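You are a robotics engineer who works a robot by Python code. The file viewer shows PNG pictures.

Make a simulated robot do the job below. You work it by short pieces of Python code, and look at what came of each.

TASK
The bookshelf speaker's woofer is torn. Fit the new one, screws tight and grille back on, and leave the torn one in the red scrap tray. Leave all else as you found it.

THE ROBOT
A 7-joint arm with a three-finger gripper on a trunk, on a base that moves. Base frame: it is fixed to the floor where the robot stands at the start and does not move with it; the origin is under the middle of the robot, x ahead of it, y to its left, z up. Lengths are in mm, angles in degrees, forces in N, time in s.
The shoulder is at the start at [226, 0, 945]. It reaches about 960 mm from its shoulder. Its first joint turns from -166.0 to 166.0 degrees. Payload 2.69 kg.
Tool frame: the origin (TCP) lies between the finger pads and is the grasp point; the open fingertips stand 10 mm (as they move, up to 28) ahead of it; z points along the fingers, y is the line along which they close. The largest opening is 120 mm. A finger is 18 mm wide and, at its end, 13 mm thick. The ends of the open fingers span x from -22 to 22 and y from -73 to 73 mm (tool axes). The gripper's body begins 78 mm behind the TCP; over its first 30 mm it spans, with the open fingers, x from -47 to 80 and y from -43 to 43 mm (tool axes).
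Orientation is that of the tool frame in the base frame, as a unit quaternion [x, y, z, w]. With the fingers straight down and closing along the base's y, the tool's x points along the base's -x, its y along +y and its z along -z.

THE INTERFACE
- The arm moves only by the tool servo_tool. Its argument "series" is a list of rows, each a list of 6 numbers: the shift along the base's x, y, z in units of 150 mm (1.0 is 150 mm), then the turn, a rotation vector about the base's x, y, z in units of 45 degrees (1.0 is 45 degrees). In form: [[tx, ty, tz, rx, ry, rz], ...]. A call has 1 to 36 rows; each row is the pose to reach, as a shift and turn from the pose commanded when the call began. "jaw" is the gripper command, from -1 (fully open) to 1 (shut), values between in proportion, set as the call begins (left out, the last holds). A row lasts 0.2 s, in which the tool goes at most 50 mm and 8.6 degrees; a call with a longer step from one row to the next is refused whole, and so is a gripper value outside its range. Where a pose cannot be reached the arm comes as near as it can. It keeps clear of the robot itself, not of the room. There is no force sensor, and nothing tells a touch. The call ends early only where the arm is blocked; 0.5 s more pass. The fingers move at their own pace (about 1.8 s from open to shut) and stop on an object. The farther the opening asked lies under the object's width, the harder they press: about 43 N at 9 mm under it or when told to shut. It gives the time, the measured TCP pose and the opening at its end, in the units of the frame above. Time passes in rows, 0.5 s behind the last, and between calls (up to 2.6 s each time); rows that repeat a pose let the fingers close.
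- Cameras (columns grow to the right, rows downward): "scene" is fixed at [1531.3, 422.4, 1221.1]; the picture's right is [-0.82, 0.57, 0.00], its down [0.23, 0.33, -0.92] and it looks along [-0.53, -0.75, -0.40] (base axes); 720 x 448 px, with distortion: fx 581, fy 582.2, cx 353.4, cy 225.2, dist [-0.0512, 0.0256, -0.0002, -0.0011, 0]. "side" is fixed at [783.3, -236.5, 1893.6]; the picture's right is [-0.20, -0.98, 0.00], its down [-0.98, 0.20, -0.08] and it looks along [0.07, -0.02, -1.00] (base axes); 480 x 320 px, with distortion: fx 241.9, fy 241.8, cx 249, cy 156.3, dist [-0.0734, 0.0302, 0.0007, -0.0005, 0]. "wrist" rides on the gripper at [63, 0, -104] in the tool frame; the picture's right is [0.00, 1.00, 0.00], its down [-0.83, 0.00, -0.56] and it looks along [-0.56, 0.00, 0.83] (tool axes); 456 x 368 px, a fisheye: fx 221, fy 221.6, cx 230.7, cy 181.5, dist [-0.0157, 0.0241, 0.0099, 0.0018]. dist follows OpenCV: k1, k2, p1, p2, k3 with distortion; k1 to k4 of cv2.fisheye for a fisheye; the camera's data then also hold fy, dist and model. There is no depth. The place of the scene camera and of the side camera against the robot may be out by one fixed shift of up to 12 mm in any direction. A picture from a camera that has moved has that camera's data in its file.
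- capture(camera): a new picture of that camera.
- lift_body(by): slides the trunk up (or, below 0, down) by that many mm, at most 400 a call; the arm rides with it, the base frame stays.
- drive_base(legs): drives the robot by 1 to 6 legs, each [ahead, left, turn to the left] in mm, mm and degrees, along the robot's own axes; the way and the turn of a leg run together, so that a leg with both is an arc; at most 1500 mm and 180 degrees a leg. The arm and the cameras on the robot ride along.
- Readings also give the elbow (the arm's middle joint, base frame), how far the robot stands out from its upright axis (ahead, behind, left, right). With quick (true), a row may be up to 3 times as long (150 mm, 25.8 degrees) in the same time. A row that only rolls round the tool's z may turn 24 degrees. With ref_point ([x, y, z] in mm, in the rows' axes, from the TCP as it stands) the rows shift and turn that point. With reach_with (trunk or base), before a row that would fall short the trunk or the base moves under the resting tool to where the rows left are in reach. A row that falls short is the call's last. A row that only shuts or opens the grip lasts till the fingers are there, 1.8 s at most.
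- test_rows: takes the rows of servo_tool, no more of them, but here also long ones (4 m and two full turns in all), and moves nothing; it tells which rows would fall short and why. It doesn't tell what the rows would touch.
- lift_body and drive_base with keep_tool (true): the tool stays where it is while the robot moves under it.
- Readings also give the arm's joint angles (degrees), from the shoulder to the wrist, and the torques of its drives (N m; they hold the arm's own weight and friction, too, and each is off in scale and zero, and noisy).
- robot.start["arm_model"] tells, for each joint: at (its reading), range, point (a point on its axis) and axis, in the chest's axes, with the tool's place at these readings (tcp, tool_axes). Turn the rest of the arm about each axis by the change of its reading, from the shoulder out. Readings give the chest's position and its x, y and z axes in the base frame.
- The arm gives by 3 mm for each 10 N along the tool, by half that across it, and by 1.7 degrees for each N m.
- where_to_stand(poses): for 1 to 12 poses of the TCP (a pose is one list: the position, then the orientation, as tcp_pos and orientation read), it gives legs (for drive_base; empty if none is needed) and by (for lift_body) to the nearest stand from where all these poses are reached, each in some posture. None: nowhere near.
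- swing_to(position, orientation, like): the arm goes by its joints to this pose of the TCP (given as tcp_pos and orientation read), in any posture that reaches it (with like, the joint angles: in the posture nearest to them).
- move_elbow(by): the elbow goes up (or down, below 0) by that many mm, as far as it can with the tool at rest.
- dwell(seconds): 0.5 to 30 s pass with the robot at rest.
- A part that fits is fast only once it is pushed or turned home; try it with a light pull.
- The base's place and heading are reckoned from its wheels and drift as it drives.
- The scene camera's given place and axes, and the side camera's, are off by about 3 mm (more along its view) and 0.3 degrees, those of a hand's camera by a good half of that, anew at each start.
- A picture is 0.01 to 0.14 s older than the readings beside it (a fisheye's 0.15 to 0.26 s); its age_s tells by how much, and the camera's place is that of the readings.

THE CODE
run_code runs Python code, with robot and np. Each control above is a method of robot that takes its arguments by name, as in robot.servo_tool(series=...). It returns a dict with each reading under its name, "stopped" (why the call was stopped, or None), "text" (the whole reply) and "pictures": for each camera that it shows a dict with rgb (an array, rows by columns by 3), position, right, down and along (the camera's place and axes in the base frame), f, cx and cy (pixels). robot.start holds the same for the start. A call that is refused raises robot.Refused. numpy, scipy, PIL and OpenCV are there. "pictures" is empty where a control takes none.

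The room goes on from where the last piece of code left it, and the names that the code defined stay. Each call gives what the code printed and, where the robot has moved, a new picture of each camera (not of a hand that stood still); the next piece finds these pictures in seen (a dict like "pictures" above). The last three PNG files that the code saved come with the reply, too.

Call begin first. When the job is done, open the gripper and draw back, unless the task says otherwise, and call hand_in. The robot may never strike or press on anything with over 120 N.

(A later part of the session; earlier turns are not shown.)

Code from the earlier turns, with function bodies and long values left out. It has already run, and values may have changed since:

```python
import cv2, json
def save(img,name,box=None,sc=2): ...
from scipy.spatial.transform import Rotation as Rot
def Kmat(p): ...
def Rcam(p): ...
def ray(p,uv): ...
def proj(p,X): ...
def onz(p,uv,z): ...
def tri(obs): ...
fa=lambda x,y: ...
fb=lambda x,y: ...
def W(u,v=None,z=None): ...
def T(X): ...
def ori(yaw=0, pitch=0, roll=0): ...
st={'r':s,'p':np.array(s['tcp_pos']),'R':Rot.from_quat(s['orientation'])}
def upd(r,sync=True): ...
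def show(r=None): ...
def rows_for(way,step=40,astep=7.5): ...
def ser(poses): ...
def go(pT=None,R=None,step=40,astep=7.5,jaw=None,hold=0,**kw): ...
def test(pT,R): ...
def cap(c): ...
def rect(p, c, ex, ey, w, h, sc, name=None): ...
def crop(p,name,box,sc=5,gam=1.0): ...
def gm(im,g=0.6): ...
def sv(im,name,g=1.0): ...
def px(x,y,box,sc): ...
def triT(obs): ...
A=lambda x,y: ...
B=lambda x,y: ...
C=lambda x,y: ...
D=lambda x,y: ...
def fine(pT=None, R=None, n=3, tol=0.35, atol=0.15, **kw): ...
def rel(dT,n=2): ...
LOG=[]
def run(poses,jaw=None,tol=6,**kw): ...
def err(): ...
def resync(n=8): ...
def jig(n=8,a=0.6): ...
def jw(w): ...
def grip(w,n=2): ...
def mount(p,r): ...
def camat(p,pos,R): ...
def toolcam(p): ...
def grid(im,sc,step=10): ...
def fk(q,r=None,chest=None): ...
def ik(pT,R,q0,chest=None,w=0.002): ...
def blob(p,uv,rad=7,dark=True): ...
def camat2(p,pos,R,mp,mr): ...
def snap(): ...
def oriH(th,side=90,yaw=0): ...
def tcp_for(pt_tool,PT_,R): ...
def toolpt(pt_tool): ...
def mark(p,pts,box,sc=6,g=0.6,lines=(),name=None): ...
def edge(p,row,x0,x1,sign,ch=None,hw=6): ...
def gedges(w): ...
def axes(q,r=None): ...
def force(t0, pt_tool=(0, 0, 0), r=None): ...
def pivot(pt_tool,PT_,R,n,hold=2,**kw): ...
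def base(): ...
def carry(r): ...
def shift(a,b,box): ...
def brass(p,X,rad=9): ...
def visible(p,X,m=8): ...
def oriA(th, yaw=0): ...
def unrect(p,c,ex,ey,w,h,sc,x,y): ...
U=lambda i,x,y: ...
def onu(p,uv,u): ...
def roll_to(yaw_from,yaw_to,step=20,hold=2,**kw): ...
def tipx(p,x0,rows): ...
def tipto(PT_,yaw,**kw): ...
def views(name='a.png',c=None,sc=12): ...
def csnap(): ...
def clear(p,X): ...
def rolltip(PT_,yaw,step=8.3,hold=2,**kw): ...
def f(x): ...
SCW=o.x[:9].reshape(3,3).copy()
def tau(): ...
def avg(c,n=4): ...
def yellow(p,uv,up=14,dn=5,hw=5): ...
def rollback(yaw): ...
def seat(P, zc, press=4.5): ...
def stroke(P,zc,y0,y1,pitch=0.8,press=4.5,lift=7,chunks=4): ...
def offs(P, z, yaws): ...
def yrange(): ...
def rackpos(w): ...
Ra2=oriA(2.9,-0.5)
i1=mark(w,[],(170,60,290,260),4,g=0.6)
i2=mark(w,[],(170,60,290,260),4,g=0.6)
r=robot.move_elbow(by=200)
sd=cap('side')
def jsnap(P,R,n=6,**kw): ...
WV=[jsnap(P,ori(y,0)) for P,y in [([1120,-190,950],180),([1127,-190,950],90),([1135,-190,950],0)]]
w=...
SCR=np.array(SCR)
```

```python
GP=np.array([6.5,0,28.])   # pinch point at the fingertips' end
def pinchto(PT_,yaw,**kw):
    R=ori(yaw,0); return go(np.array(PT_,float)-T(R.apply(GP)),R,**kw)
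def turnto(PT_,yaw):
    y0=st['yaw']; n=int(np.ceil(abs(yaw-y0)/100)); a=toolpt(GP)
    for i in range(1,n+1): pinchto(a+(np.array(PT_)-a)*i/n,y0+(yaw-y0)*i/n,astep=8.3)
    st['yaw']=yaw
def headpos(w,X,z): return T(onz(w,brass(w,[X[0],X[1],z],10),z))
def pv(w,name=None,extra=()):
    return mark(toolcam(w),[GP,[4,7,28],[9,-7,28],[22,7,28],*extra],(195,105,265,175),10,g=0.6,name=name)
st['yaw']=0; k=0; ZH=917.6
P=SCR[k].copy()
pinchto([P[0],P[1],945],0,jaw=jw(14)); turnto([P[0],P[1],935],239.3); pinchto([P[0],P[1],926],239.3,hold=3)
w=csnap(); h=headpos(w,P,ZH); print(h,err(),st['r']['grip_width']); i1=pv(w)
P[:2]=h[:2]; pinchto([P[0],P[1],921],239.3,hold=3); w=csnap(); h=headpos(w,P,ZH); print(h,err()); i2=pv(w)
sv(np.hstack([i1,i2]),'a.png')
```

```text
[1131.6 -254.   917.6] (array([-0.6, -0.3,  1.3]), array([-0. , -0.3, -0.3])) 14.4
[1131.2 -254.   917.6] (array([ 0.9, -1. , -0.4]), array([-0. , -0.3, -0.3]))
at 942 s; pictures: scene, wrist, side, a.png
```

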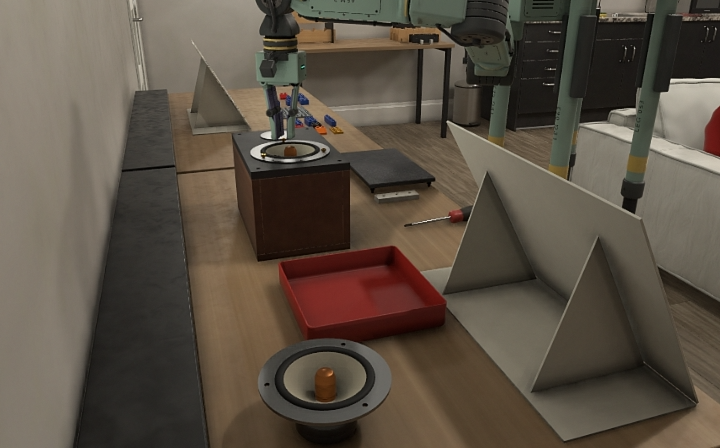

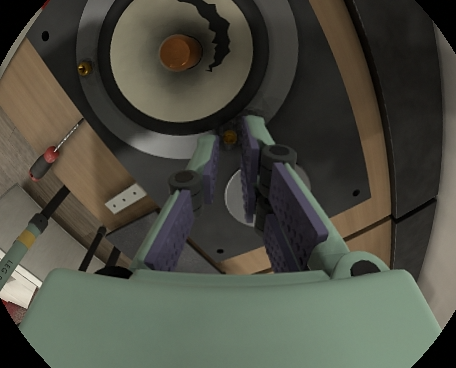

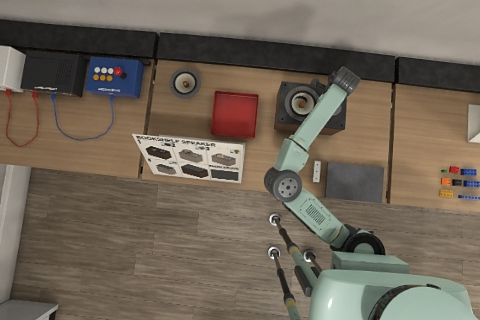

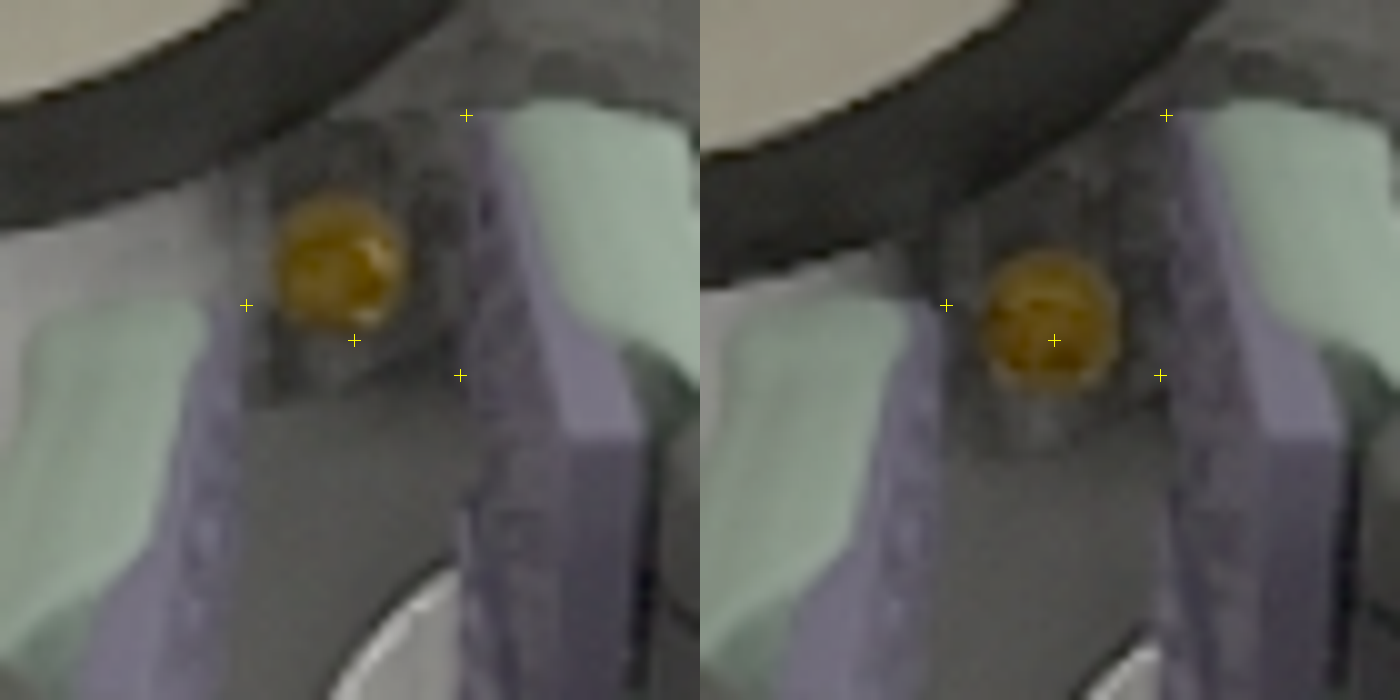

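```python
P[:2]=h[:2]; Y=239.3
def touch(fn,zs,pt,thr=3.0,verbose=True):
    ts=[]
    for z in zs:
        fn(z)
        if len(ts)<2: ts.append(tau()); continue
        F=force(np.mean(ts,0),pt)
        if verbose: print(round(z,1),err(),F)
        if F[2]<-thr: return z,F
    return None,F
zt,F=touch(lambda z:pinchto([P[0],P[1],z],Y,hold=3),np.arange(919,909,-0.8),GP)
w=csnap(); print(headpos(w,P,ZH)); i1=pv(w); sv(i1,'a.png')
```

```text
917.4 (array([-1. , -0.4, -0.1]), array([-0. , -0.3, -0.3])) [ 0.1 -0.1 -0.3]
916.6 (array([-0.4, -1.7, -1. ]), array([-0. , -0.3, -0.3])) [-0.1  0.  -0.2]
915.8 (array([-0.2, -0.6, -0.6]), array([-0. , -0.3, -0.3])) [-0.1 -0.  -0.2]
915.0 (array([-0.2, -0.6,  0.2]), array([-0. , -0.3, -0.3])) [ 0.2 -0.1 -0.7]
914.2 (array([-0.1, -1.3, -1. ]), array([-0. , -0.3, -0.3])) [-0.   0.1 -0.1]
913.4 (array([-0.1, -1.3, -0.1]), array([-0. , -0.3, -0.3])) [-0.2  0.1 -0.3]
912.6 (array([-0. , -1.1,  0.4]), array([-0. , -0.3, -0.3])) [-0.6 -0.5 -1.6]
911.8 (array([-0.2, -1.1,  1.1]), array([-0. , -0.3, -0.3])) [-0.4 -0.3 -2.8]
911.0 (array([-0.2, -1.1,  1.9]), array([-0. , -0.3, -0.3])) [-0.4 -0.4 -4.9]
[1131.7 -252.1  917.6]
at 952 s; pictures: scene, wrist, side, a.png
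```

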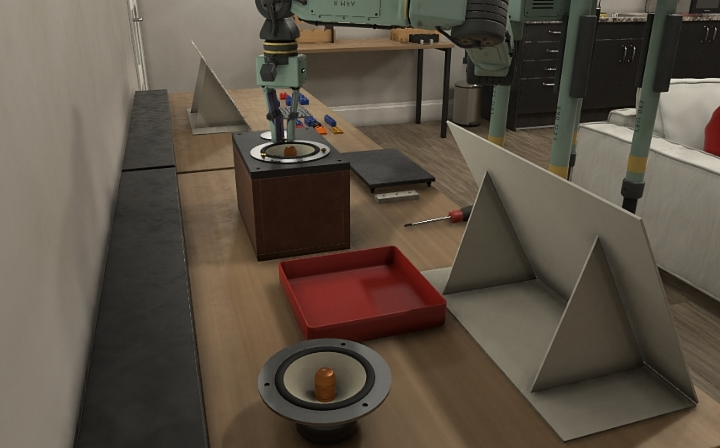

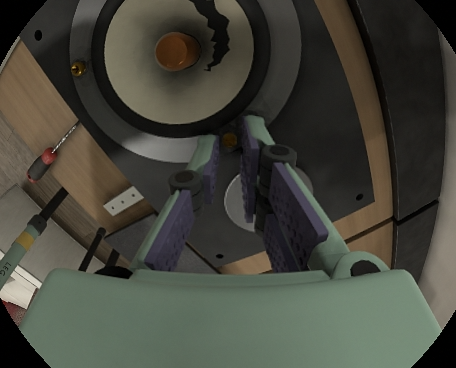

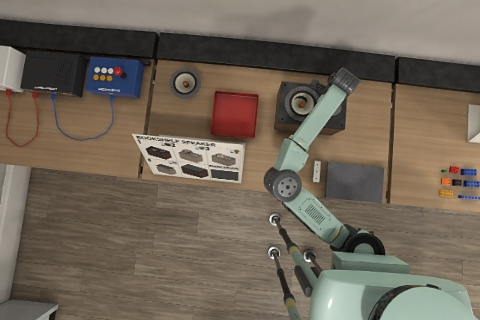

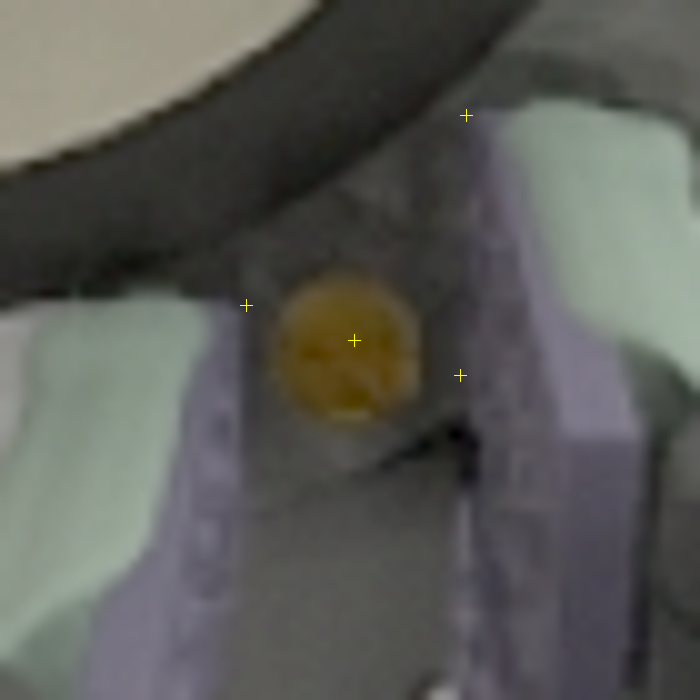

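```python
ZH=917.2
for i in range(2):
    pinchto([P[0],P[1],916],Y,hold=2); pinchto([P[0],P[1],914],Y,hold=3); w=csnap(); h=headpos(w,P,ZH); print(h,err()); 
    if np.linalg.norm(h[:2]-P[:2])<0.5: break
    P[:2]=h[:2]
i1=pv(w); t1=tau()
grip(3.5,5); print(st['r']['grip_width'],err(),force(t1,GP)); w=csnap(); i2=pv(w); sH=w
ims=[i1,i2]
for z in (915.5,917.5,921):
    pinchto([P[0],P[1],z],Y,hold=3,step=1); F=force(t1,GP); print(z,st['r']['grip_width'],err(),F)
    if F[2]>6: break
w=csnap(); ims.append(pv(w)); sv(np.hstack([cv2.resize(i,(560,560)) for i in ims]),'a.png')
```

```text
[1131.1 -253.   917.2] (array([ 0.6, -2. ,  1. ]), array([-0. , -0.3, -0.3]))
[1131.5 -253.8  917.2] (array([-0.1, -0.1, -0.9]), array([-0. , -0.3, -0.3]))
9.3 (array([ 0.5, -1.6,  1.1]), array([-0.2, -0.5, -0.4])) [-3.7  2.3  0.9]
915.5 9.3 (array([ 0.1, -0.6,  0.3]), array([ 0.1, -0.2, -0.3])) [-0.1  0.2 -0.5]
917.5 9.3 (array([-0.8,  0.2, -0.4]), array([ 0.1, -0.2, -0.3])) [ 0.2  0.1 -0.5]
921 9.3 (array([ 0.2, -0.9,  0.3]), array([ 0.1, -0.2, -0.3])) [ 0.   0.1 -0.5]
at 961 s; pictures: scene, wrist, side, a.png
```

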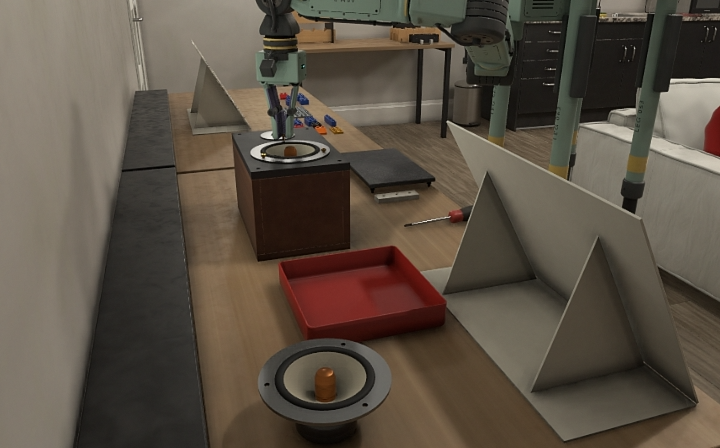

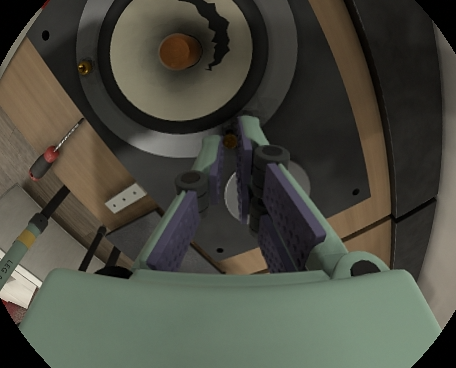

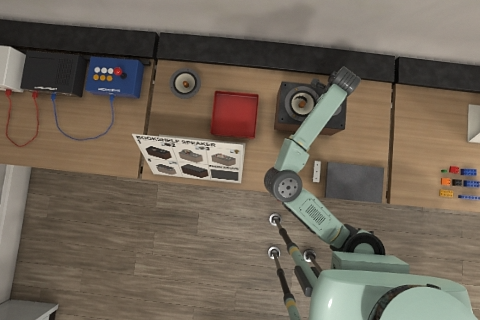

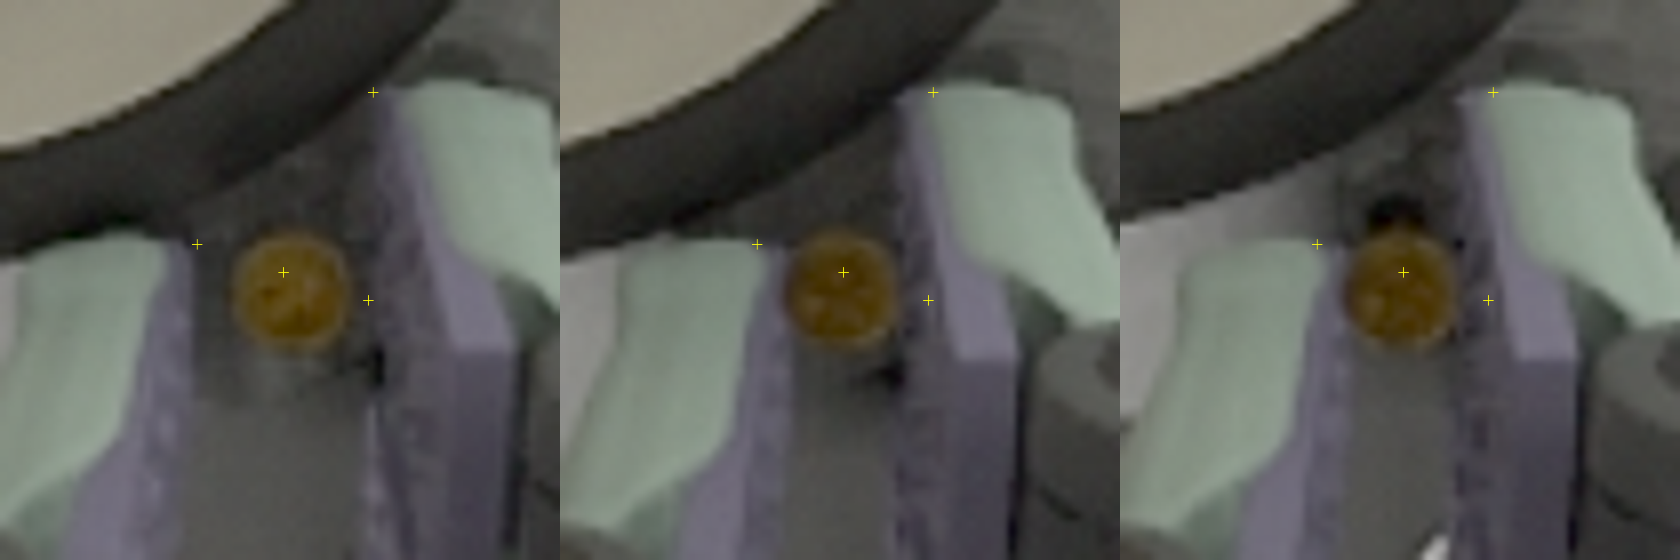

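```python
def inhand(w,zc=24.8):
    tw=toolcam(w); return headpos(tw,[6.5,0],zc)
pinchto([P[0],P[1],945],Y); print('in hand',inhand(csnap()))
turnto([950,-300,945],270)
print(test([830,-340,810],ori(270,0)))
pinchto([856,-340,790],270,hold=3); show()
RK0=np.array([[824.2,-315.6,752.1],[856.4,-316.0,752.0],[888.7,-316.5,751.9]])
pinchto([856,-340,772],270,hold=3); w=csnap(); print(err())
mark(w,RK0,(130,50,330,200),6,g=0.8,name='a.png');
```

```text
in hand [ 6.4 -0.2 24.8]
would fall short: row 3 (row 3: joint 4 at its end (1 is at the shoulder); short by 70.0 mm and 0.0 degrees; the last pose is in reach with the trunk moved by -150.0 mm; with reach_with the robot looks for a place from which the rows are in reach)
NOTE ['out of reach, approached as far as the arm can: row 5 (row 5: joint 4 at its end (1 is at the shoulder); short by 38.0 mm and 0.0 degrees)']
t 964.2 T [ 873.3 -337.4  848.2] ypr [-90.1  -0.2  -0. ] grip 9.3 stopped None
   q [-83.4, 105.4, 82.8, 146.7, 75.6, 81.2, -153.0] tau [-0.16, 15.29, -5.67, -3.21, -0.16, 0.21, -0.03] elbowT [ 683.4  -36.4 1131.5]
Traceback (most recent call last):
  File "code79", line 7, in <module>
    pinchto([856,-340,790],270,hold=3); show()
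    ~~~~~~~^^^^^^^^^^^^^^^^^^^^^^^^^^^
  File "code76", line 4, in pinchto
    R=ori(yaw,0); return go(np.array(PT_,float)-T(R.apply(GP)),R,**kw)
                         ~~^^^^^^^^^^^^^^^^^^^^^^^^^^^^^^^^^^^^^^^^^^^
  File "code3", line 49, in go
    return run(poses,jaw,**kw)
  File "code13", line 19, in run
    show(r); raise RuntimeError('OFF by %s mm %s deg'%(T(ev),T(er)))
             ^^^^^^^^^^^^^^^^^^^^^^^^^^^^^^^^^^^^^^^^^^^^^^^^^^^^^^^
RuntimeError: OFF by [17.3  9.1 30.2] mm [ 0.2  0.  -0.1] deg
at 964 s; pictures: scene, wrist, side
```

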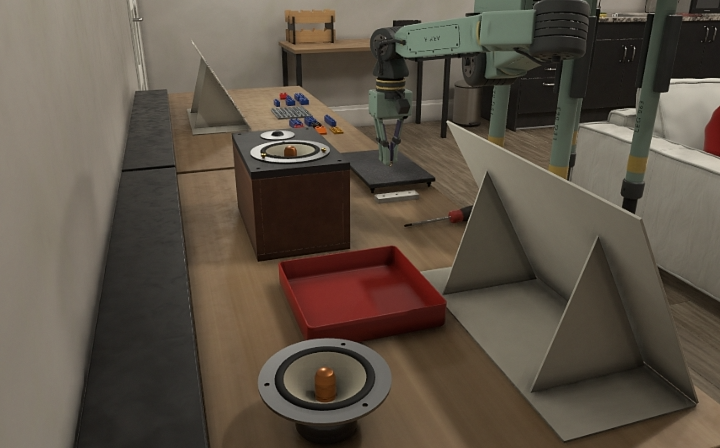

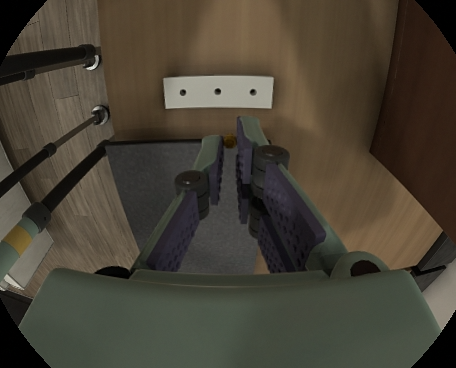

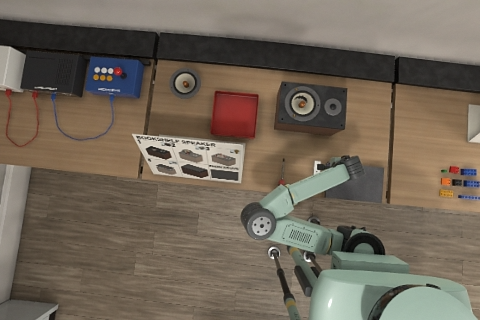

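```python
upd(st['r']); LOG.clear()
carry(robot.drive_base(legs=[[-78,70,0]]))
pinchto([880,-330,820],270); jig(6)
print(test([824,-322,775],ori(270,0))); print(test([1190,-158,945],ori(0,0)))
pinchto([856,-340,772],270,hold=3); w=csnap(); show(); print(err())
RK0=np.array([[824.2,-315.6,752.1],[856.4,-316.0,752.0],[888.7,-316.5,751.9]])
mark(w,RK0,(130,50,330,200),6,g=0.8,name='a.png');
```

```text
t 965.6 T [ 794.6 -268.   849. ] ypr [-90.1  -0.3   0. ] grip 9.3 stopped None
   q [-83.4, 105.4, 82.7, 146.7, 75.6, 81.3, -153.0] tau [0.79, 16.04, -5.39, -3.52, -0.1, 0.18, -0.06] elbowT [ 602.9   34.6 1133.6]
base [ 302.3 -306.2] -16.8 chest z 1031.2 [-608.0, 5.0]
resync [ 0.5  1.1 -0.9] [ 0.2 -0.1 -0.3]
every row is in reach
would fall short: row 5, 6, 7 (row 5: joint 2, 7 at its end (1 is at the shoulder); short by 34.0 mm and 8.0 degrees; another posture of the arm reaches the last pose; with reach_with the robot looks for a place from which the rows are in reach)
t 971.2 T [ 858.6 -346.3  801.2] ypr [-89.7   0.3  -0. ] grip 9.3 stopped None
   q [-60.6, 104.1, 94.9, 136.5, 83.5, 76.3, -164.8] tau [0.35, 17.16, -6.83, -2.05, -0.13, 0.07, -0.01] elbowT [ 727.7  -17.8 1117.1]
(array([2.6, 0.2, 1.2]), array([-0.2,  0. ,  0.3]))
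at 971 s; pictures: scene, wrist, side, a.png
```

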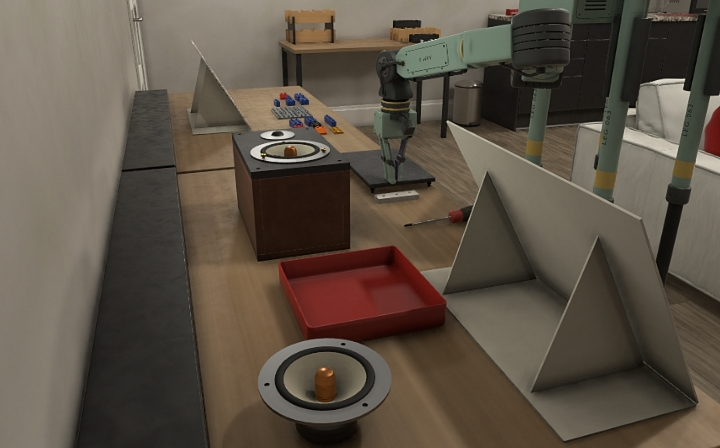

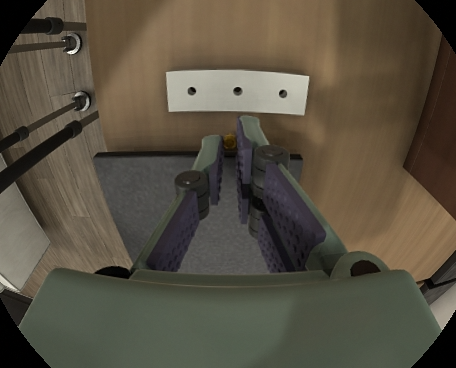

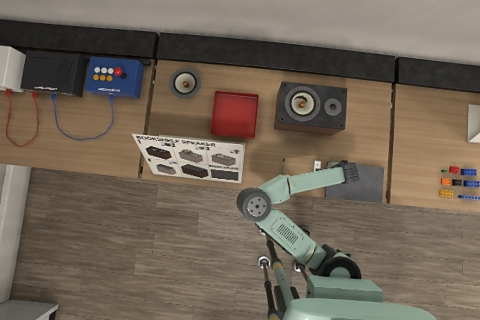

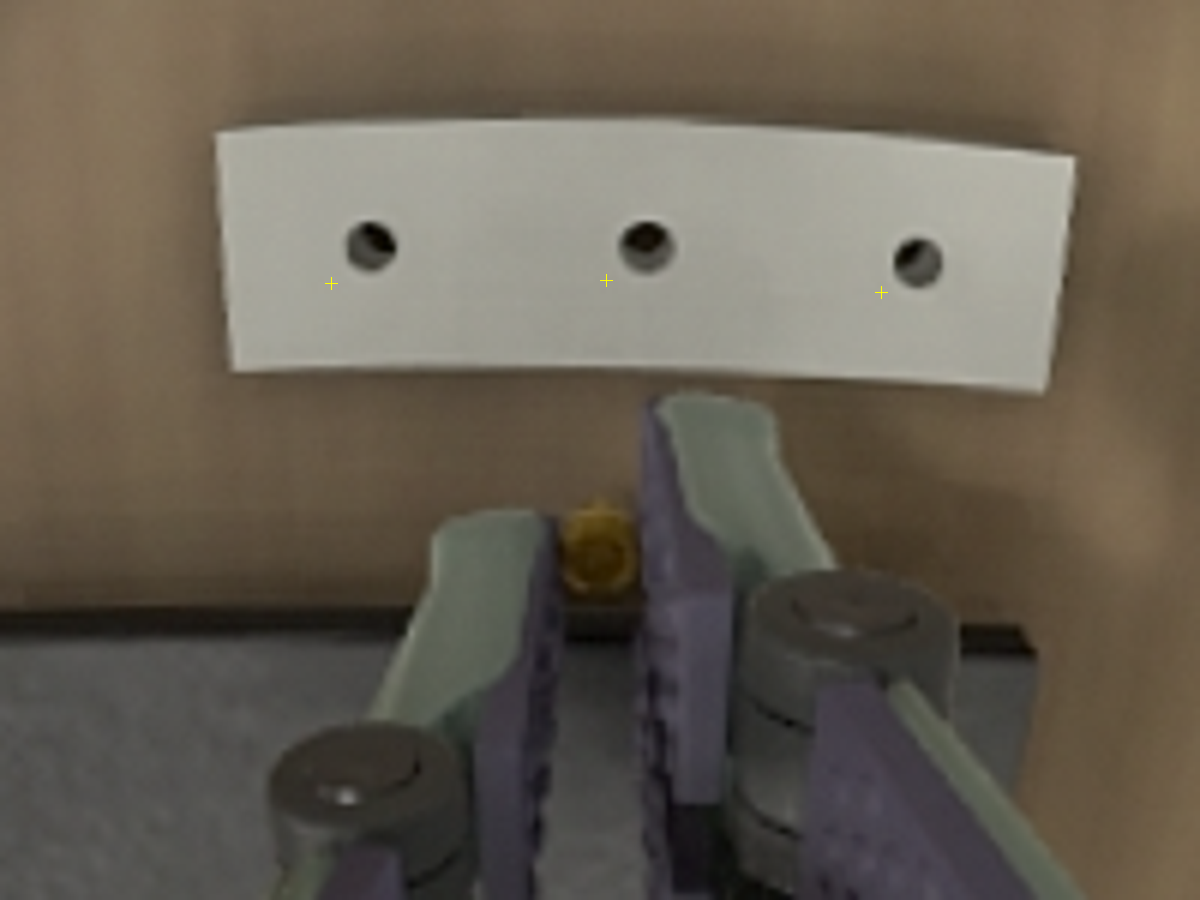

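```python
def holeuv(p,uv,rad=7,frac=0.25):
    g=p['rgb'].astype(float).mean(2); u,v=uv
    for it in range(5):
        x0,y0=int(round(u)),int(round(v)); sub=g[y0-rad:y0+rad+1,x0-rad:x0+rad+1]; Y,X=np.mgrid[y0-rad:y0+rad+1,x0-rad:x0+rad+1]
        m=np.hypot(X-u,Y-v); bg=np.median(sub[(m>rad-1.5)&(m<rad+.5)]); w=np.clip((bg-sub-0.06*bg)/(frac*bg),0,1)*(m<=rad)
        if w.sum()<1: return None
        u,v=(w*X).sum()/w.sum(),(w*Y).sum()/w.sum()
    return np.array([u,v])
def holepos(w,X,rad=7,frac=0.25): return T(onz(w,holeuv(w,proj(w,W(X)),rad,frac),X[2]))
RK=np.array([holepos(w,X+[4.5,4,0]) for X in RK0]); print(RK)
pinchto([870,-320,795],270); turnto([880,-312,795],90)
H=RK[2].copy(); pinchto([H[0],H[1],785],90,hold=2); pinchto([H[0],H[1],772],90,hold=3); w=csnap(); h=holepos(w,H,6); print(h,err(),inhand(w)); i1=pv(w)
H[:2]=h[:2]; pinchto([H[0],H[1],767],90,hold=3); w=csnap(); i2=pv(w); print(holepos(w,H,6))
sv(np.hstack([i1,i2]),'a.png')
```

```text
[[ 829.1 -311.4  752.1]
 [ 861.  -312.1  752. ]
 [ 892.9 -312.7  751.9]]
[ 894.  -313.2  751.9] (array([-0.1, -0.9,  0.4]), array([0.2, 0. , 0.3])) [ 5.8 -0.3 24.8]
[ 893.6 -312.7  751.9]
at 979 s; pictures: scene, wrist, side, a.png
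```

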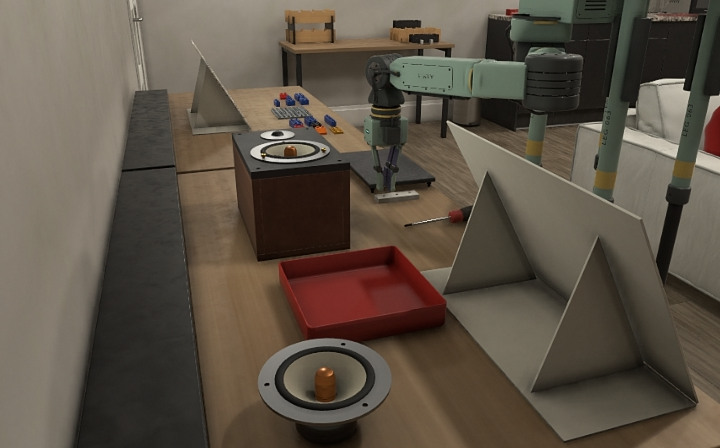

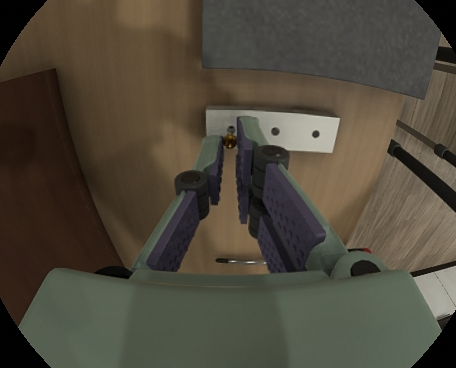

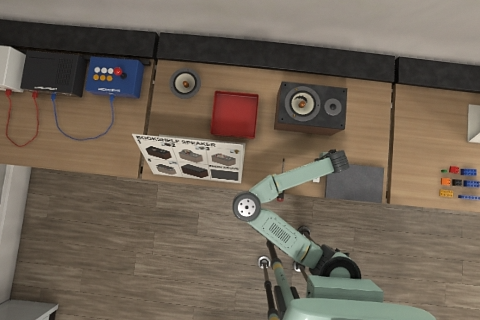

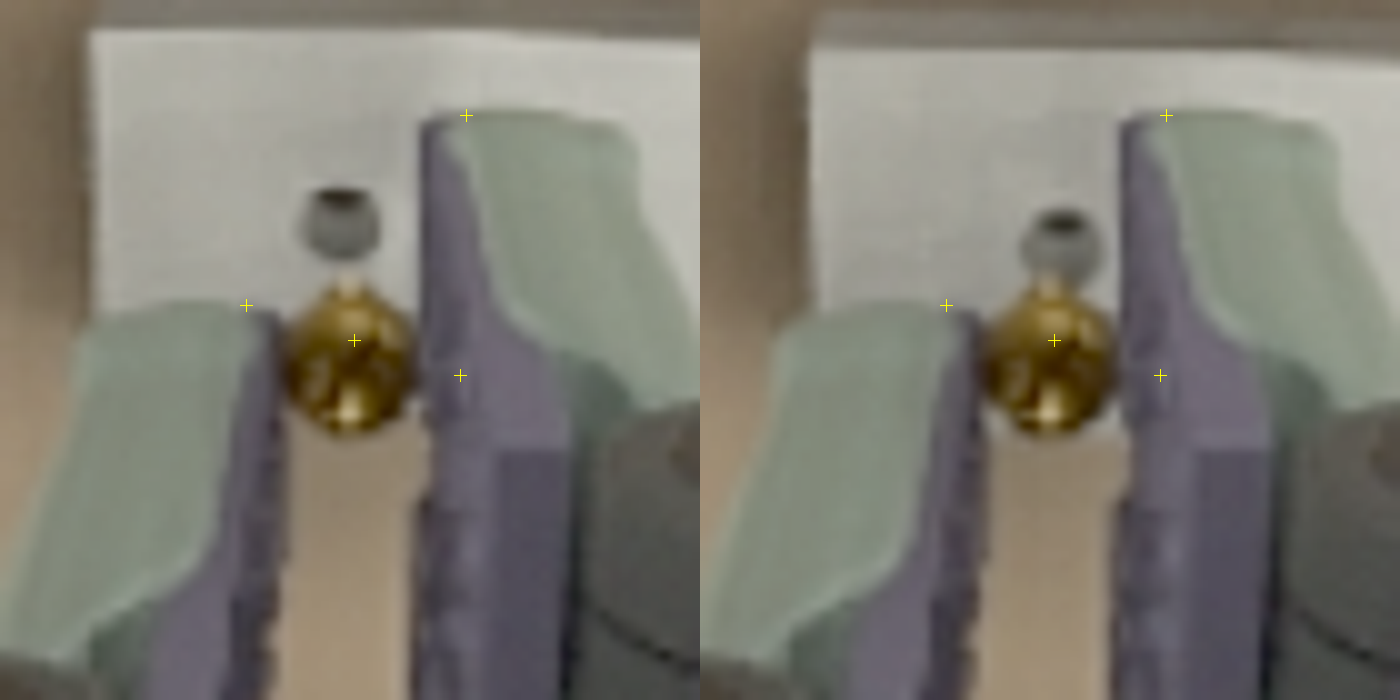

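```python
SOFF=np.array([6.4,-0.25,28.])
def spinch(PT_,yaw,**kw):
    R=ori(yaw,0); return go(np.array(PT_,float)-T(R.apply(SOFF)),R,**kw)
def servo_rack(j,ref,z,yaw,H,n=4,tol=0.3):
    for i in range(n):
        spinch([H[0],H[1],z],yaw,hold=3); w=csnap()
        d=np.mean([holepos(w,RK[m]+(H-RK[j])*[1,1,0],6)-RK[m] for m in ref],0); new=RK[j]+d; e=new[:2]-H[:2]; print(z,'miss',e.round(2).tolist())
        if np.linalg.norm(e)<tol: break
        H[:2]+=e*0.8
    return H,w
H,w=servo_rack(2,[0,1],760,90,H); i1=pv(w)
zt,F=touch(lambda z:spinch([H[0],H[1],z],90,hold=3),np.arange(759,748,-0.8),GP,thr=2.5)
w=csnap(); sv(np.hstack([i1,pv(w)]),'a.png'); print(inhand(w))
```

```text
760 miss [-0.71, 0.56]
760 miss [-1.0, -0.64]
760 miss [0.25, 0.1]
757.4 (array([ 1. , -0.7,  1.1]), array([ 0.1, -0.1,  0.2])) [-0.1 -0.1  0.2]
756.6 (array([ 1. , -0.7,  1.9]), array([ 0.1, -0.1,  0.2])) [ 0.1 -0.1 -0.3]
755.8 (array([ 1.3, -1.4,  1.3]), array([ 0.1, -0.1,  0.2])) [ 0.1 -0.1  0. ]
755.0 (array([ 0.9, -1.1,  0.3]), array([ 0.1, -0.1,  0.2])) [-0.1 -0.1  0.7]
754.2 (array([ 1.1, -1.4,  0.9]), array([ 0.1, -0.1,  0.2])) [-0.1 -0.1 -0.2]
753.4 (array([ 0.9, -1.1,  1. ]), array([ 0.1, -0.1,  0.2])) [-0.8  0.2  0.4]
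752.6 (array([ 0.3, -0.8,  0.7]), array([ 0.1, -0.1,  0.2])) [-0.3 -0.2  0.2]
751.8 (array([ 2.3,  0.1, -0.2]), array([ 0.1, -0.1,  0.2])) [-0.3 -0.1 -0.2]
751.0 (array([2.3, 0.1, 0.6]), array([ 0.1, -0.1,  0.2])) [ 0.  -0.1  0.6]
750.2 (array([ 0.1, -1. ,  0.7]), array([0.1, 0.1, 0.2])) [-0.2 -0.1 -1.7]
749.4 (array([ 0.1, -1. ,  1.5]), array([0.1, 0.1, 0.2])) [-0.1 -0.4 -3.6]
[ 6.2 -0.2 24.8]
at 994 s; pictures: scene, wrist, side, a.png
```

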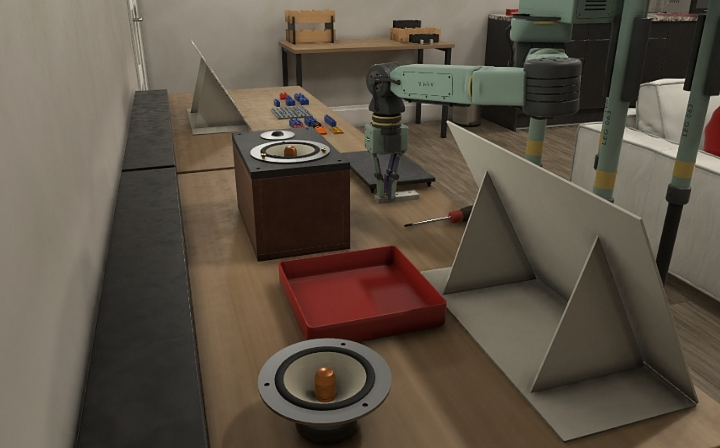

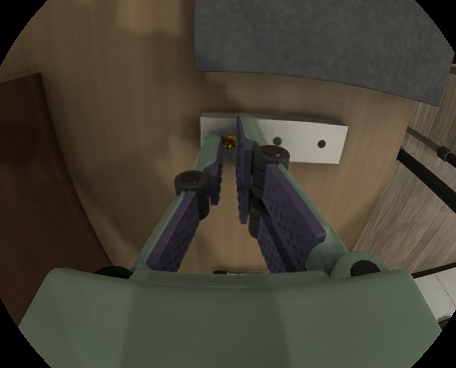

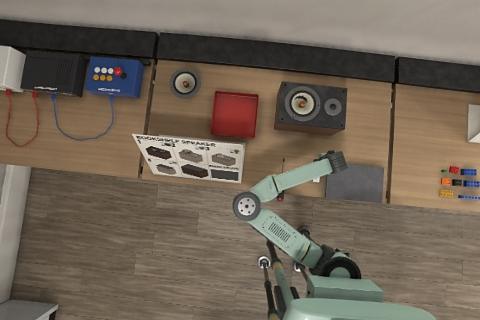

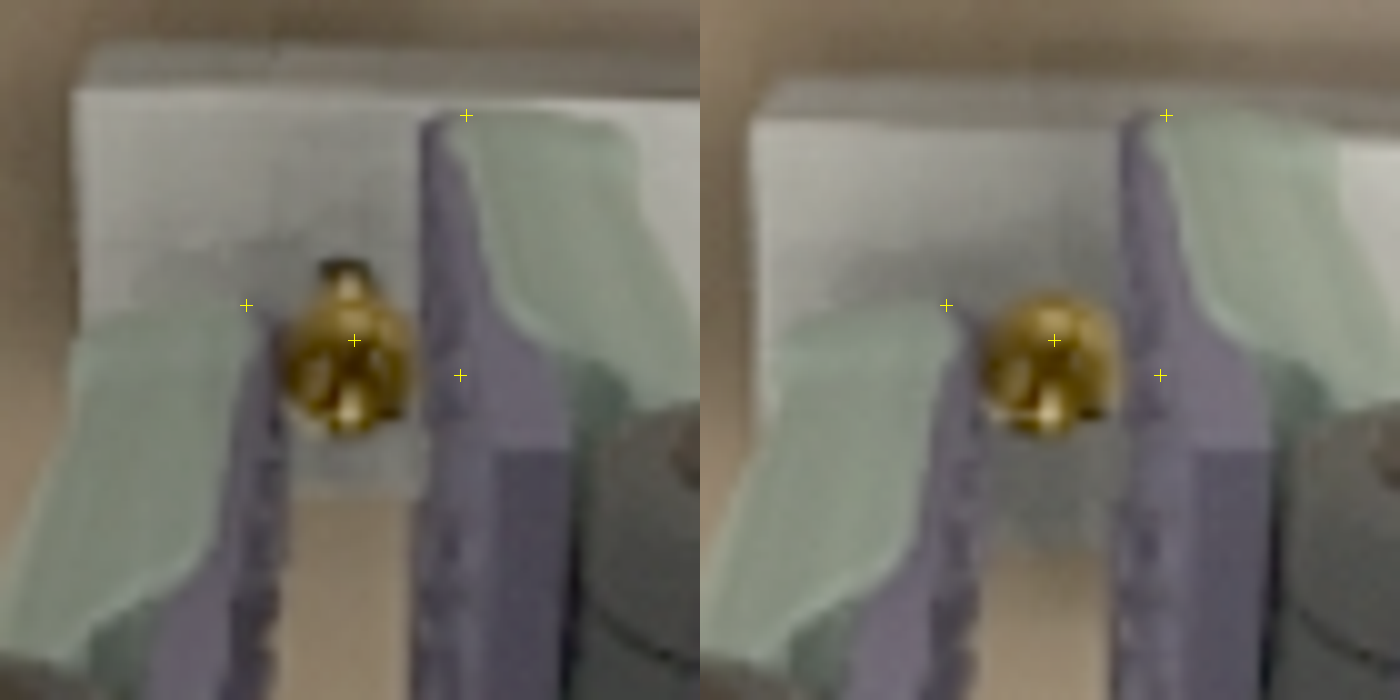

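```python
spinch([H[0],H[1],751.2],90,hold=2); grip(14,4); w=csnap(); i1=pv(w)
spinch([H[0],H[1],765],90,step=4,hold=2); w=csnap(); i2=pv(w)
pinchto([900,-300,945],90)
P=SCR[2]+[4,3,0]; turnto([P[0],P[1],940],119.2); pinchto([P[0],P[1],928],119.2,hold=3); w=csnap(); h=headpos(w,P,ZH); print(h,err()); i3=pv(w)
sv(np.hstack([cv2.resize(i,(560,560)) for i in (i1,i2,i3)]),'a.png')
```

```text
[1075.5 -157.8  917.2] (array([ 2.1,  0.7, -0.3]), array([ 0.4, -0. ,  0.1]))
at 1001 s; pictures: scene, wrist, side, a.png
```

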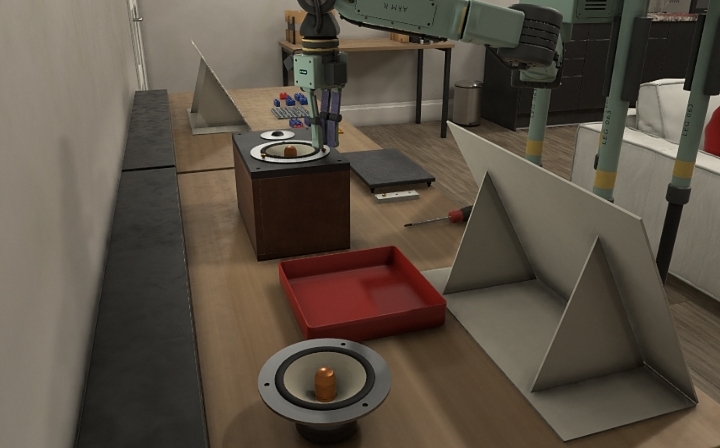

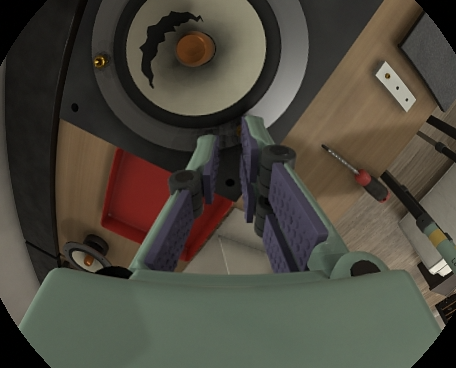

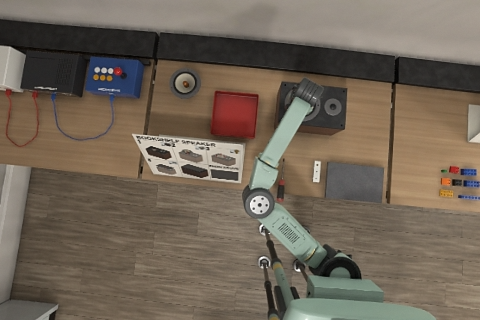

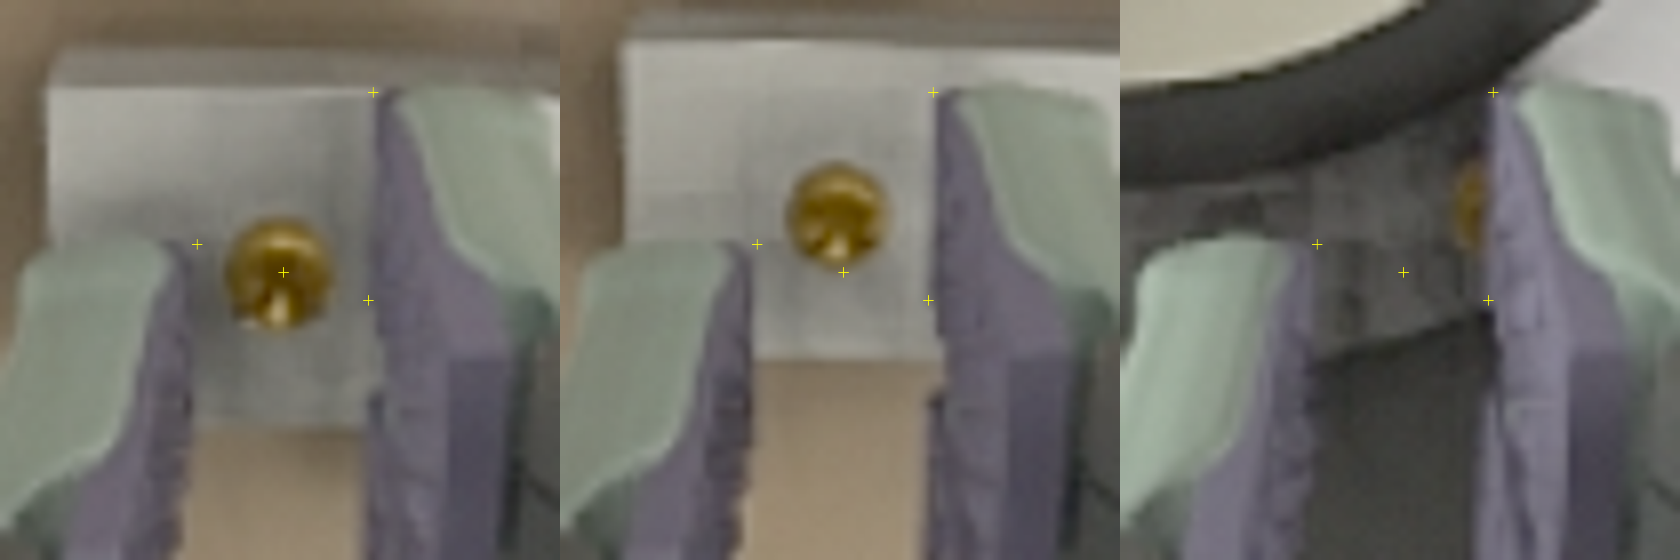

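```python
def centre(P,z,yaw,zh,n=5,tol=0.4,gain=0.85):
    for i in range(n):
        pinchto([P[0],P[1],z],yaw,hold=3); w=csnap(); h=headpos(w,P,zh); e=h[:2]-P[:2]; print('  z',round(z,1),'miss',e.round(2).tolist())
        if np.linalg.norm(e)<tol: break
        P[:2]+=e*(1 if np.linalg.norm(e)>2 else gain)
    return P,w
def pick(P,yaw,zs,hh,gap=0.9,width=3.5):
    # zs: surface under the fingertips, hh: head centre above it
    P,w=centre(P,zs+13,yaw,zs+hh,tol=0.8); P,w=centre(P,zs+8,yaw,zs+hh,tol=0.6)
    zt,F=touch(lambda z:pinchto([P[0],P[1],z],yaw,hold=3),np.arange(zs+4.4,zs-4,-0.8),GP,thr=2.5,verbose=False)
    zc=zt-F[2]/2.4; print('touch',zt,F,'surface',round(zc,1))
    pinchto([P[0],P[1],zc+2.5],yaw,hold=2)
    P,w=centre(P,zc+gap,yaw,zc+hh,tol=0.5); i1=pv(w); t1=tau()
    grip(width,5); print('grip',st['r']['grip_width'],force(t1,GP)); i2=pv(csnap())
    for dz in (2.5,4.5,8):
        pinchto([P[0],P[1],zc+dz],yaw,hold=3,step=1); F=force(t1,GP); print('  lift',dz,st['r']['grip_width'],F)
        if F[2]>6: break
    w=csnap(); print('in hand',inhand(w)); sv(np.hstack([cv2.resize(i,(560,560)) for i in (i1,i2,pv(w))]),'a.png')
    return P,zc
P[:2]=h[:2]+[-1.5,-1]
P,zc=pick(P,119.2,913,4.1); SCR2=P.copy()
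```

```text
z 926 miss [0.58, 0.04]
  z 921 miss [0.5, 0.28]
touch 911.8000000000003 [-0.6 -0.1 -3.3] surface 913.2
  z 914.1 miss [1.9, 0.94]
  z 914.1 miss [0.44, 0.78]
  z 914.1 miss [-0.81, 0.15]
  z 914.1 miss [0.13, -0.13]
grip 9.2 [-0.   0.  -0.2]
  lift 2.5 9.2 [ 0.   0.1 -0.4]
  lift 4.5 9.2 [ 0.1 -0.2 -0.3]
  lift 8 9.2 [ 0.2 -0.1 -0.4]
in hand [ 7.1 -0.3 24.8]
at 1020 s; pictures: scene, wrist, side, a.png
```

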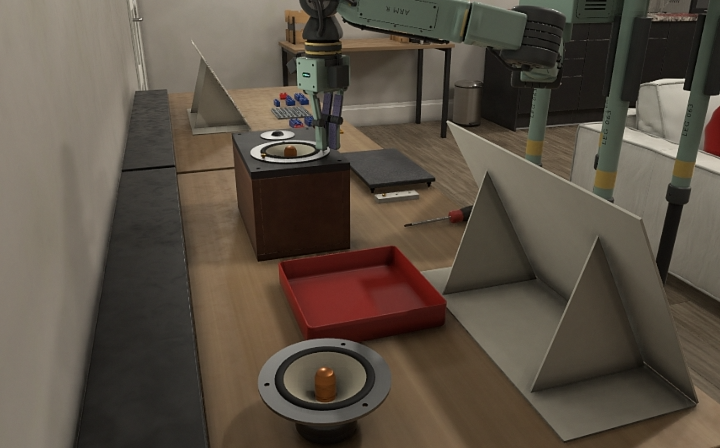

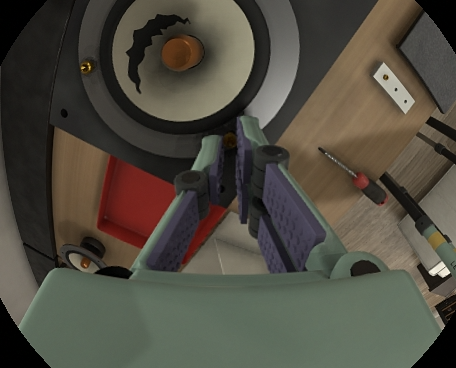

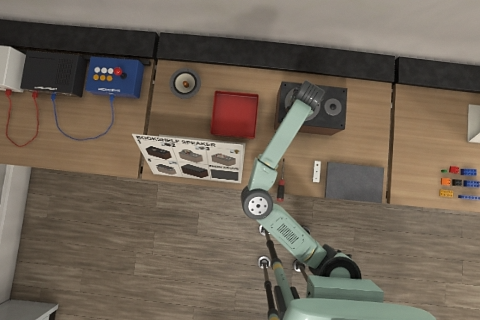

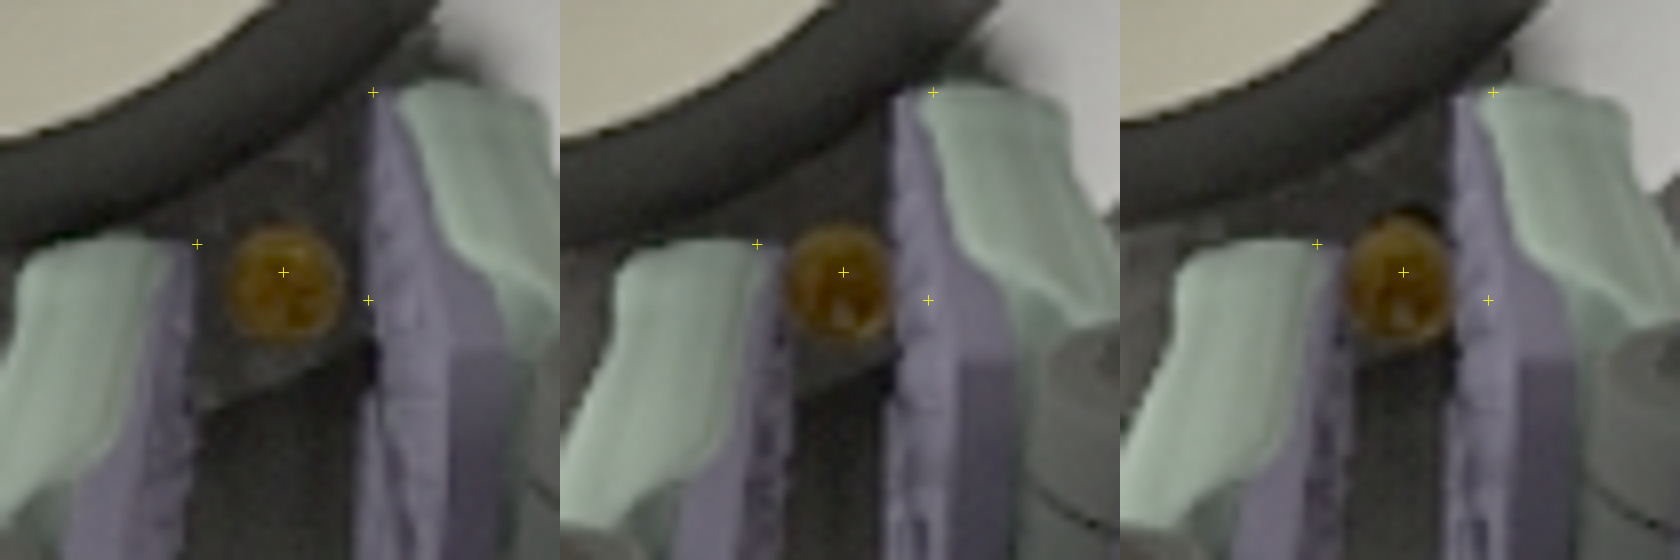

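```python
def place(H,yaw,zs,refs,rad=6,frac=0.25,last=8.5):
    # H: hole guess (z = its surface); refs: list of (kind,point) marks near it
    H=np.array(H,float)
    def marks(w,R): return np.array([holepos(w,X,6,0.25) if kd=='h' else headpos(w,X,X[2]) for (kd,_),X in zip(refs,R)])
    R=np.array([X for _,X in refs],float)
    for i in range(4):
        spinch([H[0],H[1],zs+22],yaw,hold=3); w=csnap(); h=holepos(w,H,rad,frac); e=h-H; R=marks(w,R+e*[1,1,0]); H[:2]=h[:2]; print('  high miss',e[:2].round(2).tolist())
        if np.linalg.norm(e[:2])<0.8: break
    rel=R-H; i1=pv(w)
    for i in range(5):
        spinch([H[0],H[1],zs+last],yaw,hold=3); w=csnap(); e=(marks(w,H+rel)-rel-H).mean(0)[:2]; print('  low miss',e.round(2).tolist())
        if np.linalg.norm(e)<0.35: break
        H[:2]+=0.8*e
    i2=pv(w)
    zt,F=touch(lambda z:spinch([H[0],H[1],z],yaw,hold=3),np.arange(zs+7.5,zs-4,-0.8),GP,thr=2.5,verbose=False)
    zc=zt-F[2]/2.4; print('touch',round(zt,1),F,'stop at',round(zc-zs,1),'above the surface')
    w=csnap(); print('in hand',inhand(w)); sv(np.hstack([cv2.resize(i,(560,560)) for i in (i1,i2,pv(w))]),'a.png')
    return H,zc
pinchto([P[0],P[1],945],119.2); SOFF=np.array([6.8,-0.25,28.])
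turnto([900,-300,945],90); pinchto([RK[1][0],RK[1][1],790],90)
H,zc=place([RK[1][0],RK[1][1],751.3],90,751,[('h',[*RK[0][:2],751.3]),('s',[*RK[2][:2],753])])
```

```text
high miss [0.17, -0.3]
  low miss [-0.38, 1.08]
  low miss [0.19, -0.1]
touch 748.9 [-0.   3.  -3.2] stop at -0.8 above the surface
in hand [ 6.7 -0.3 24.8]
at 1038 s; pictures: scene, wrist, side, a.png
```

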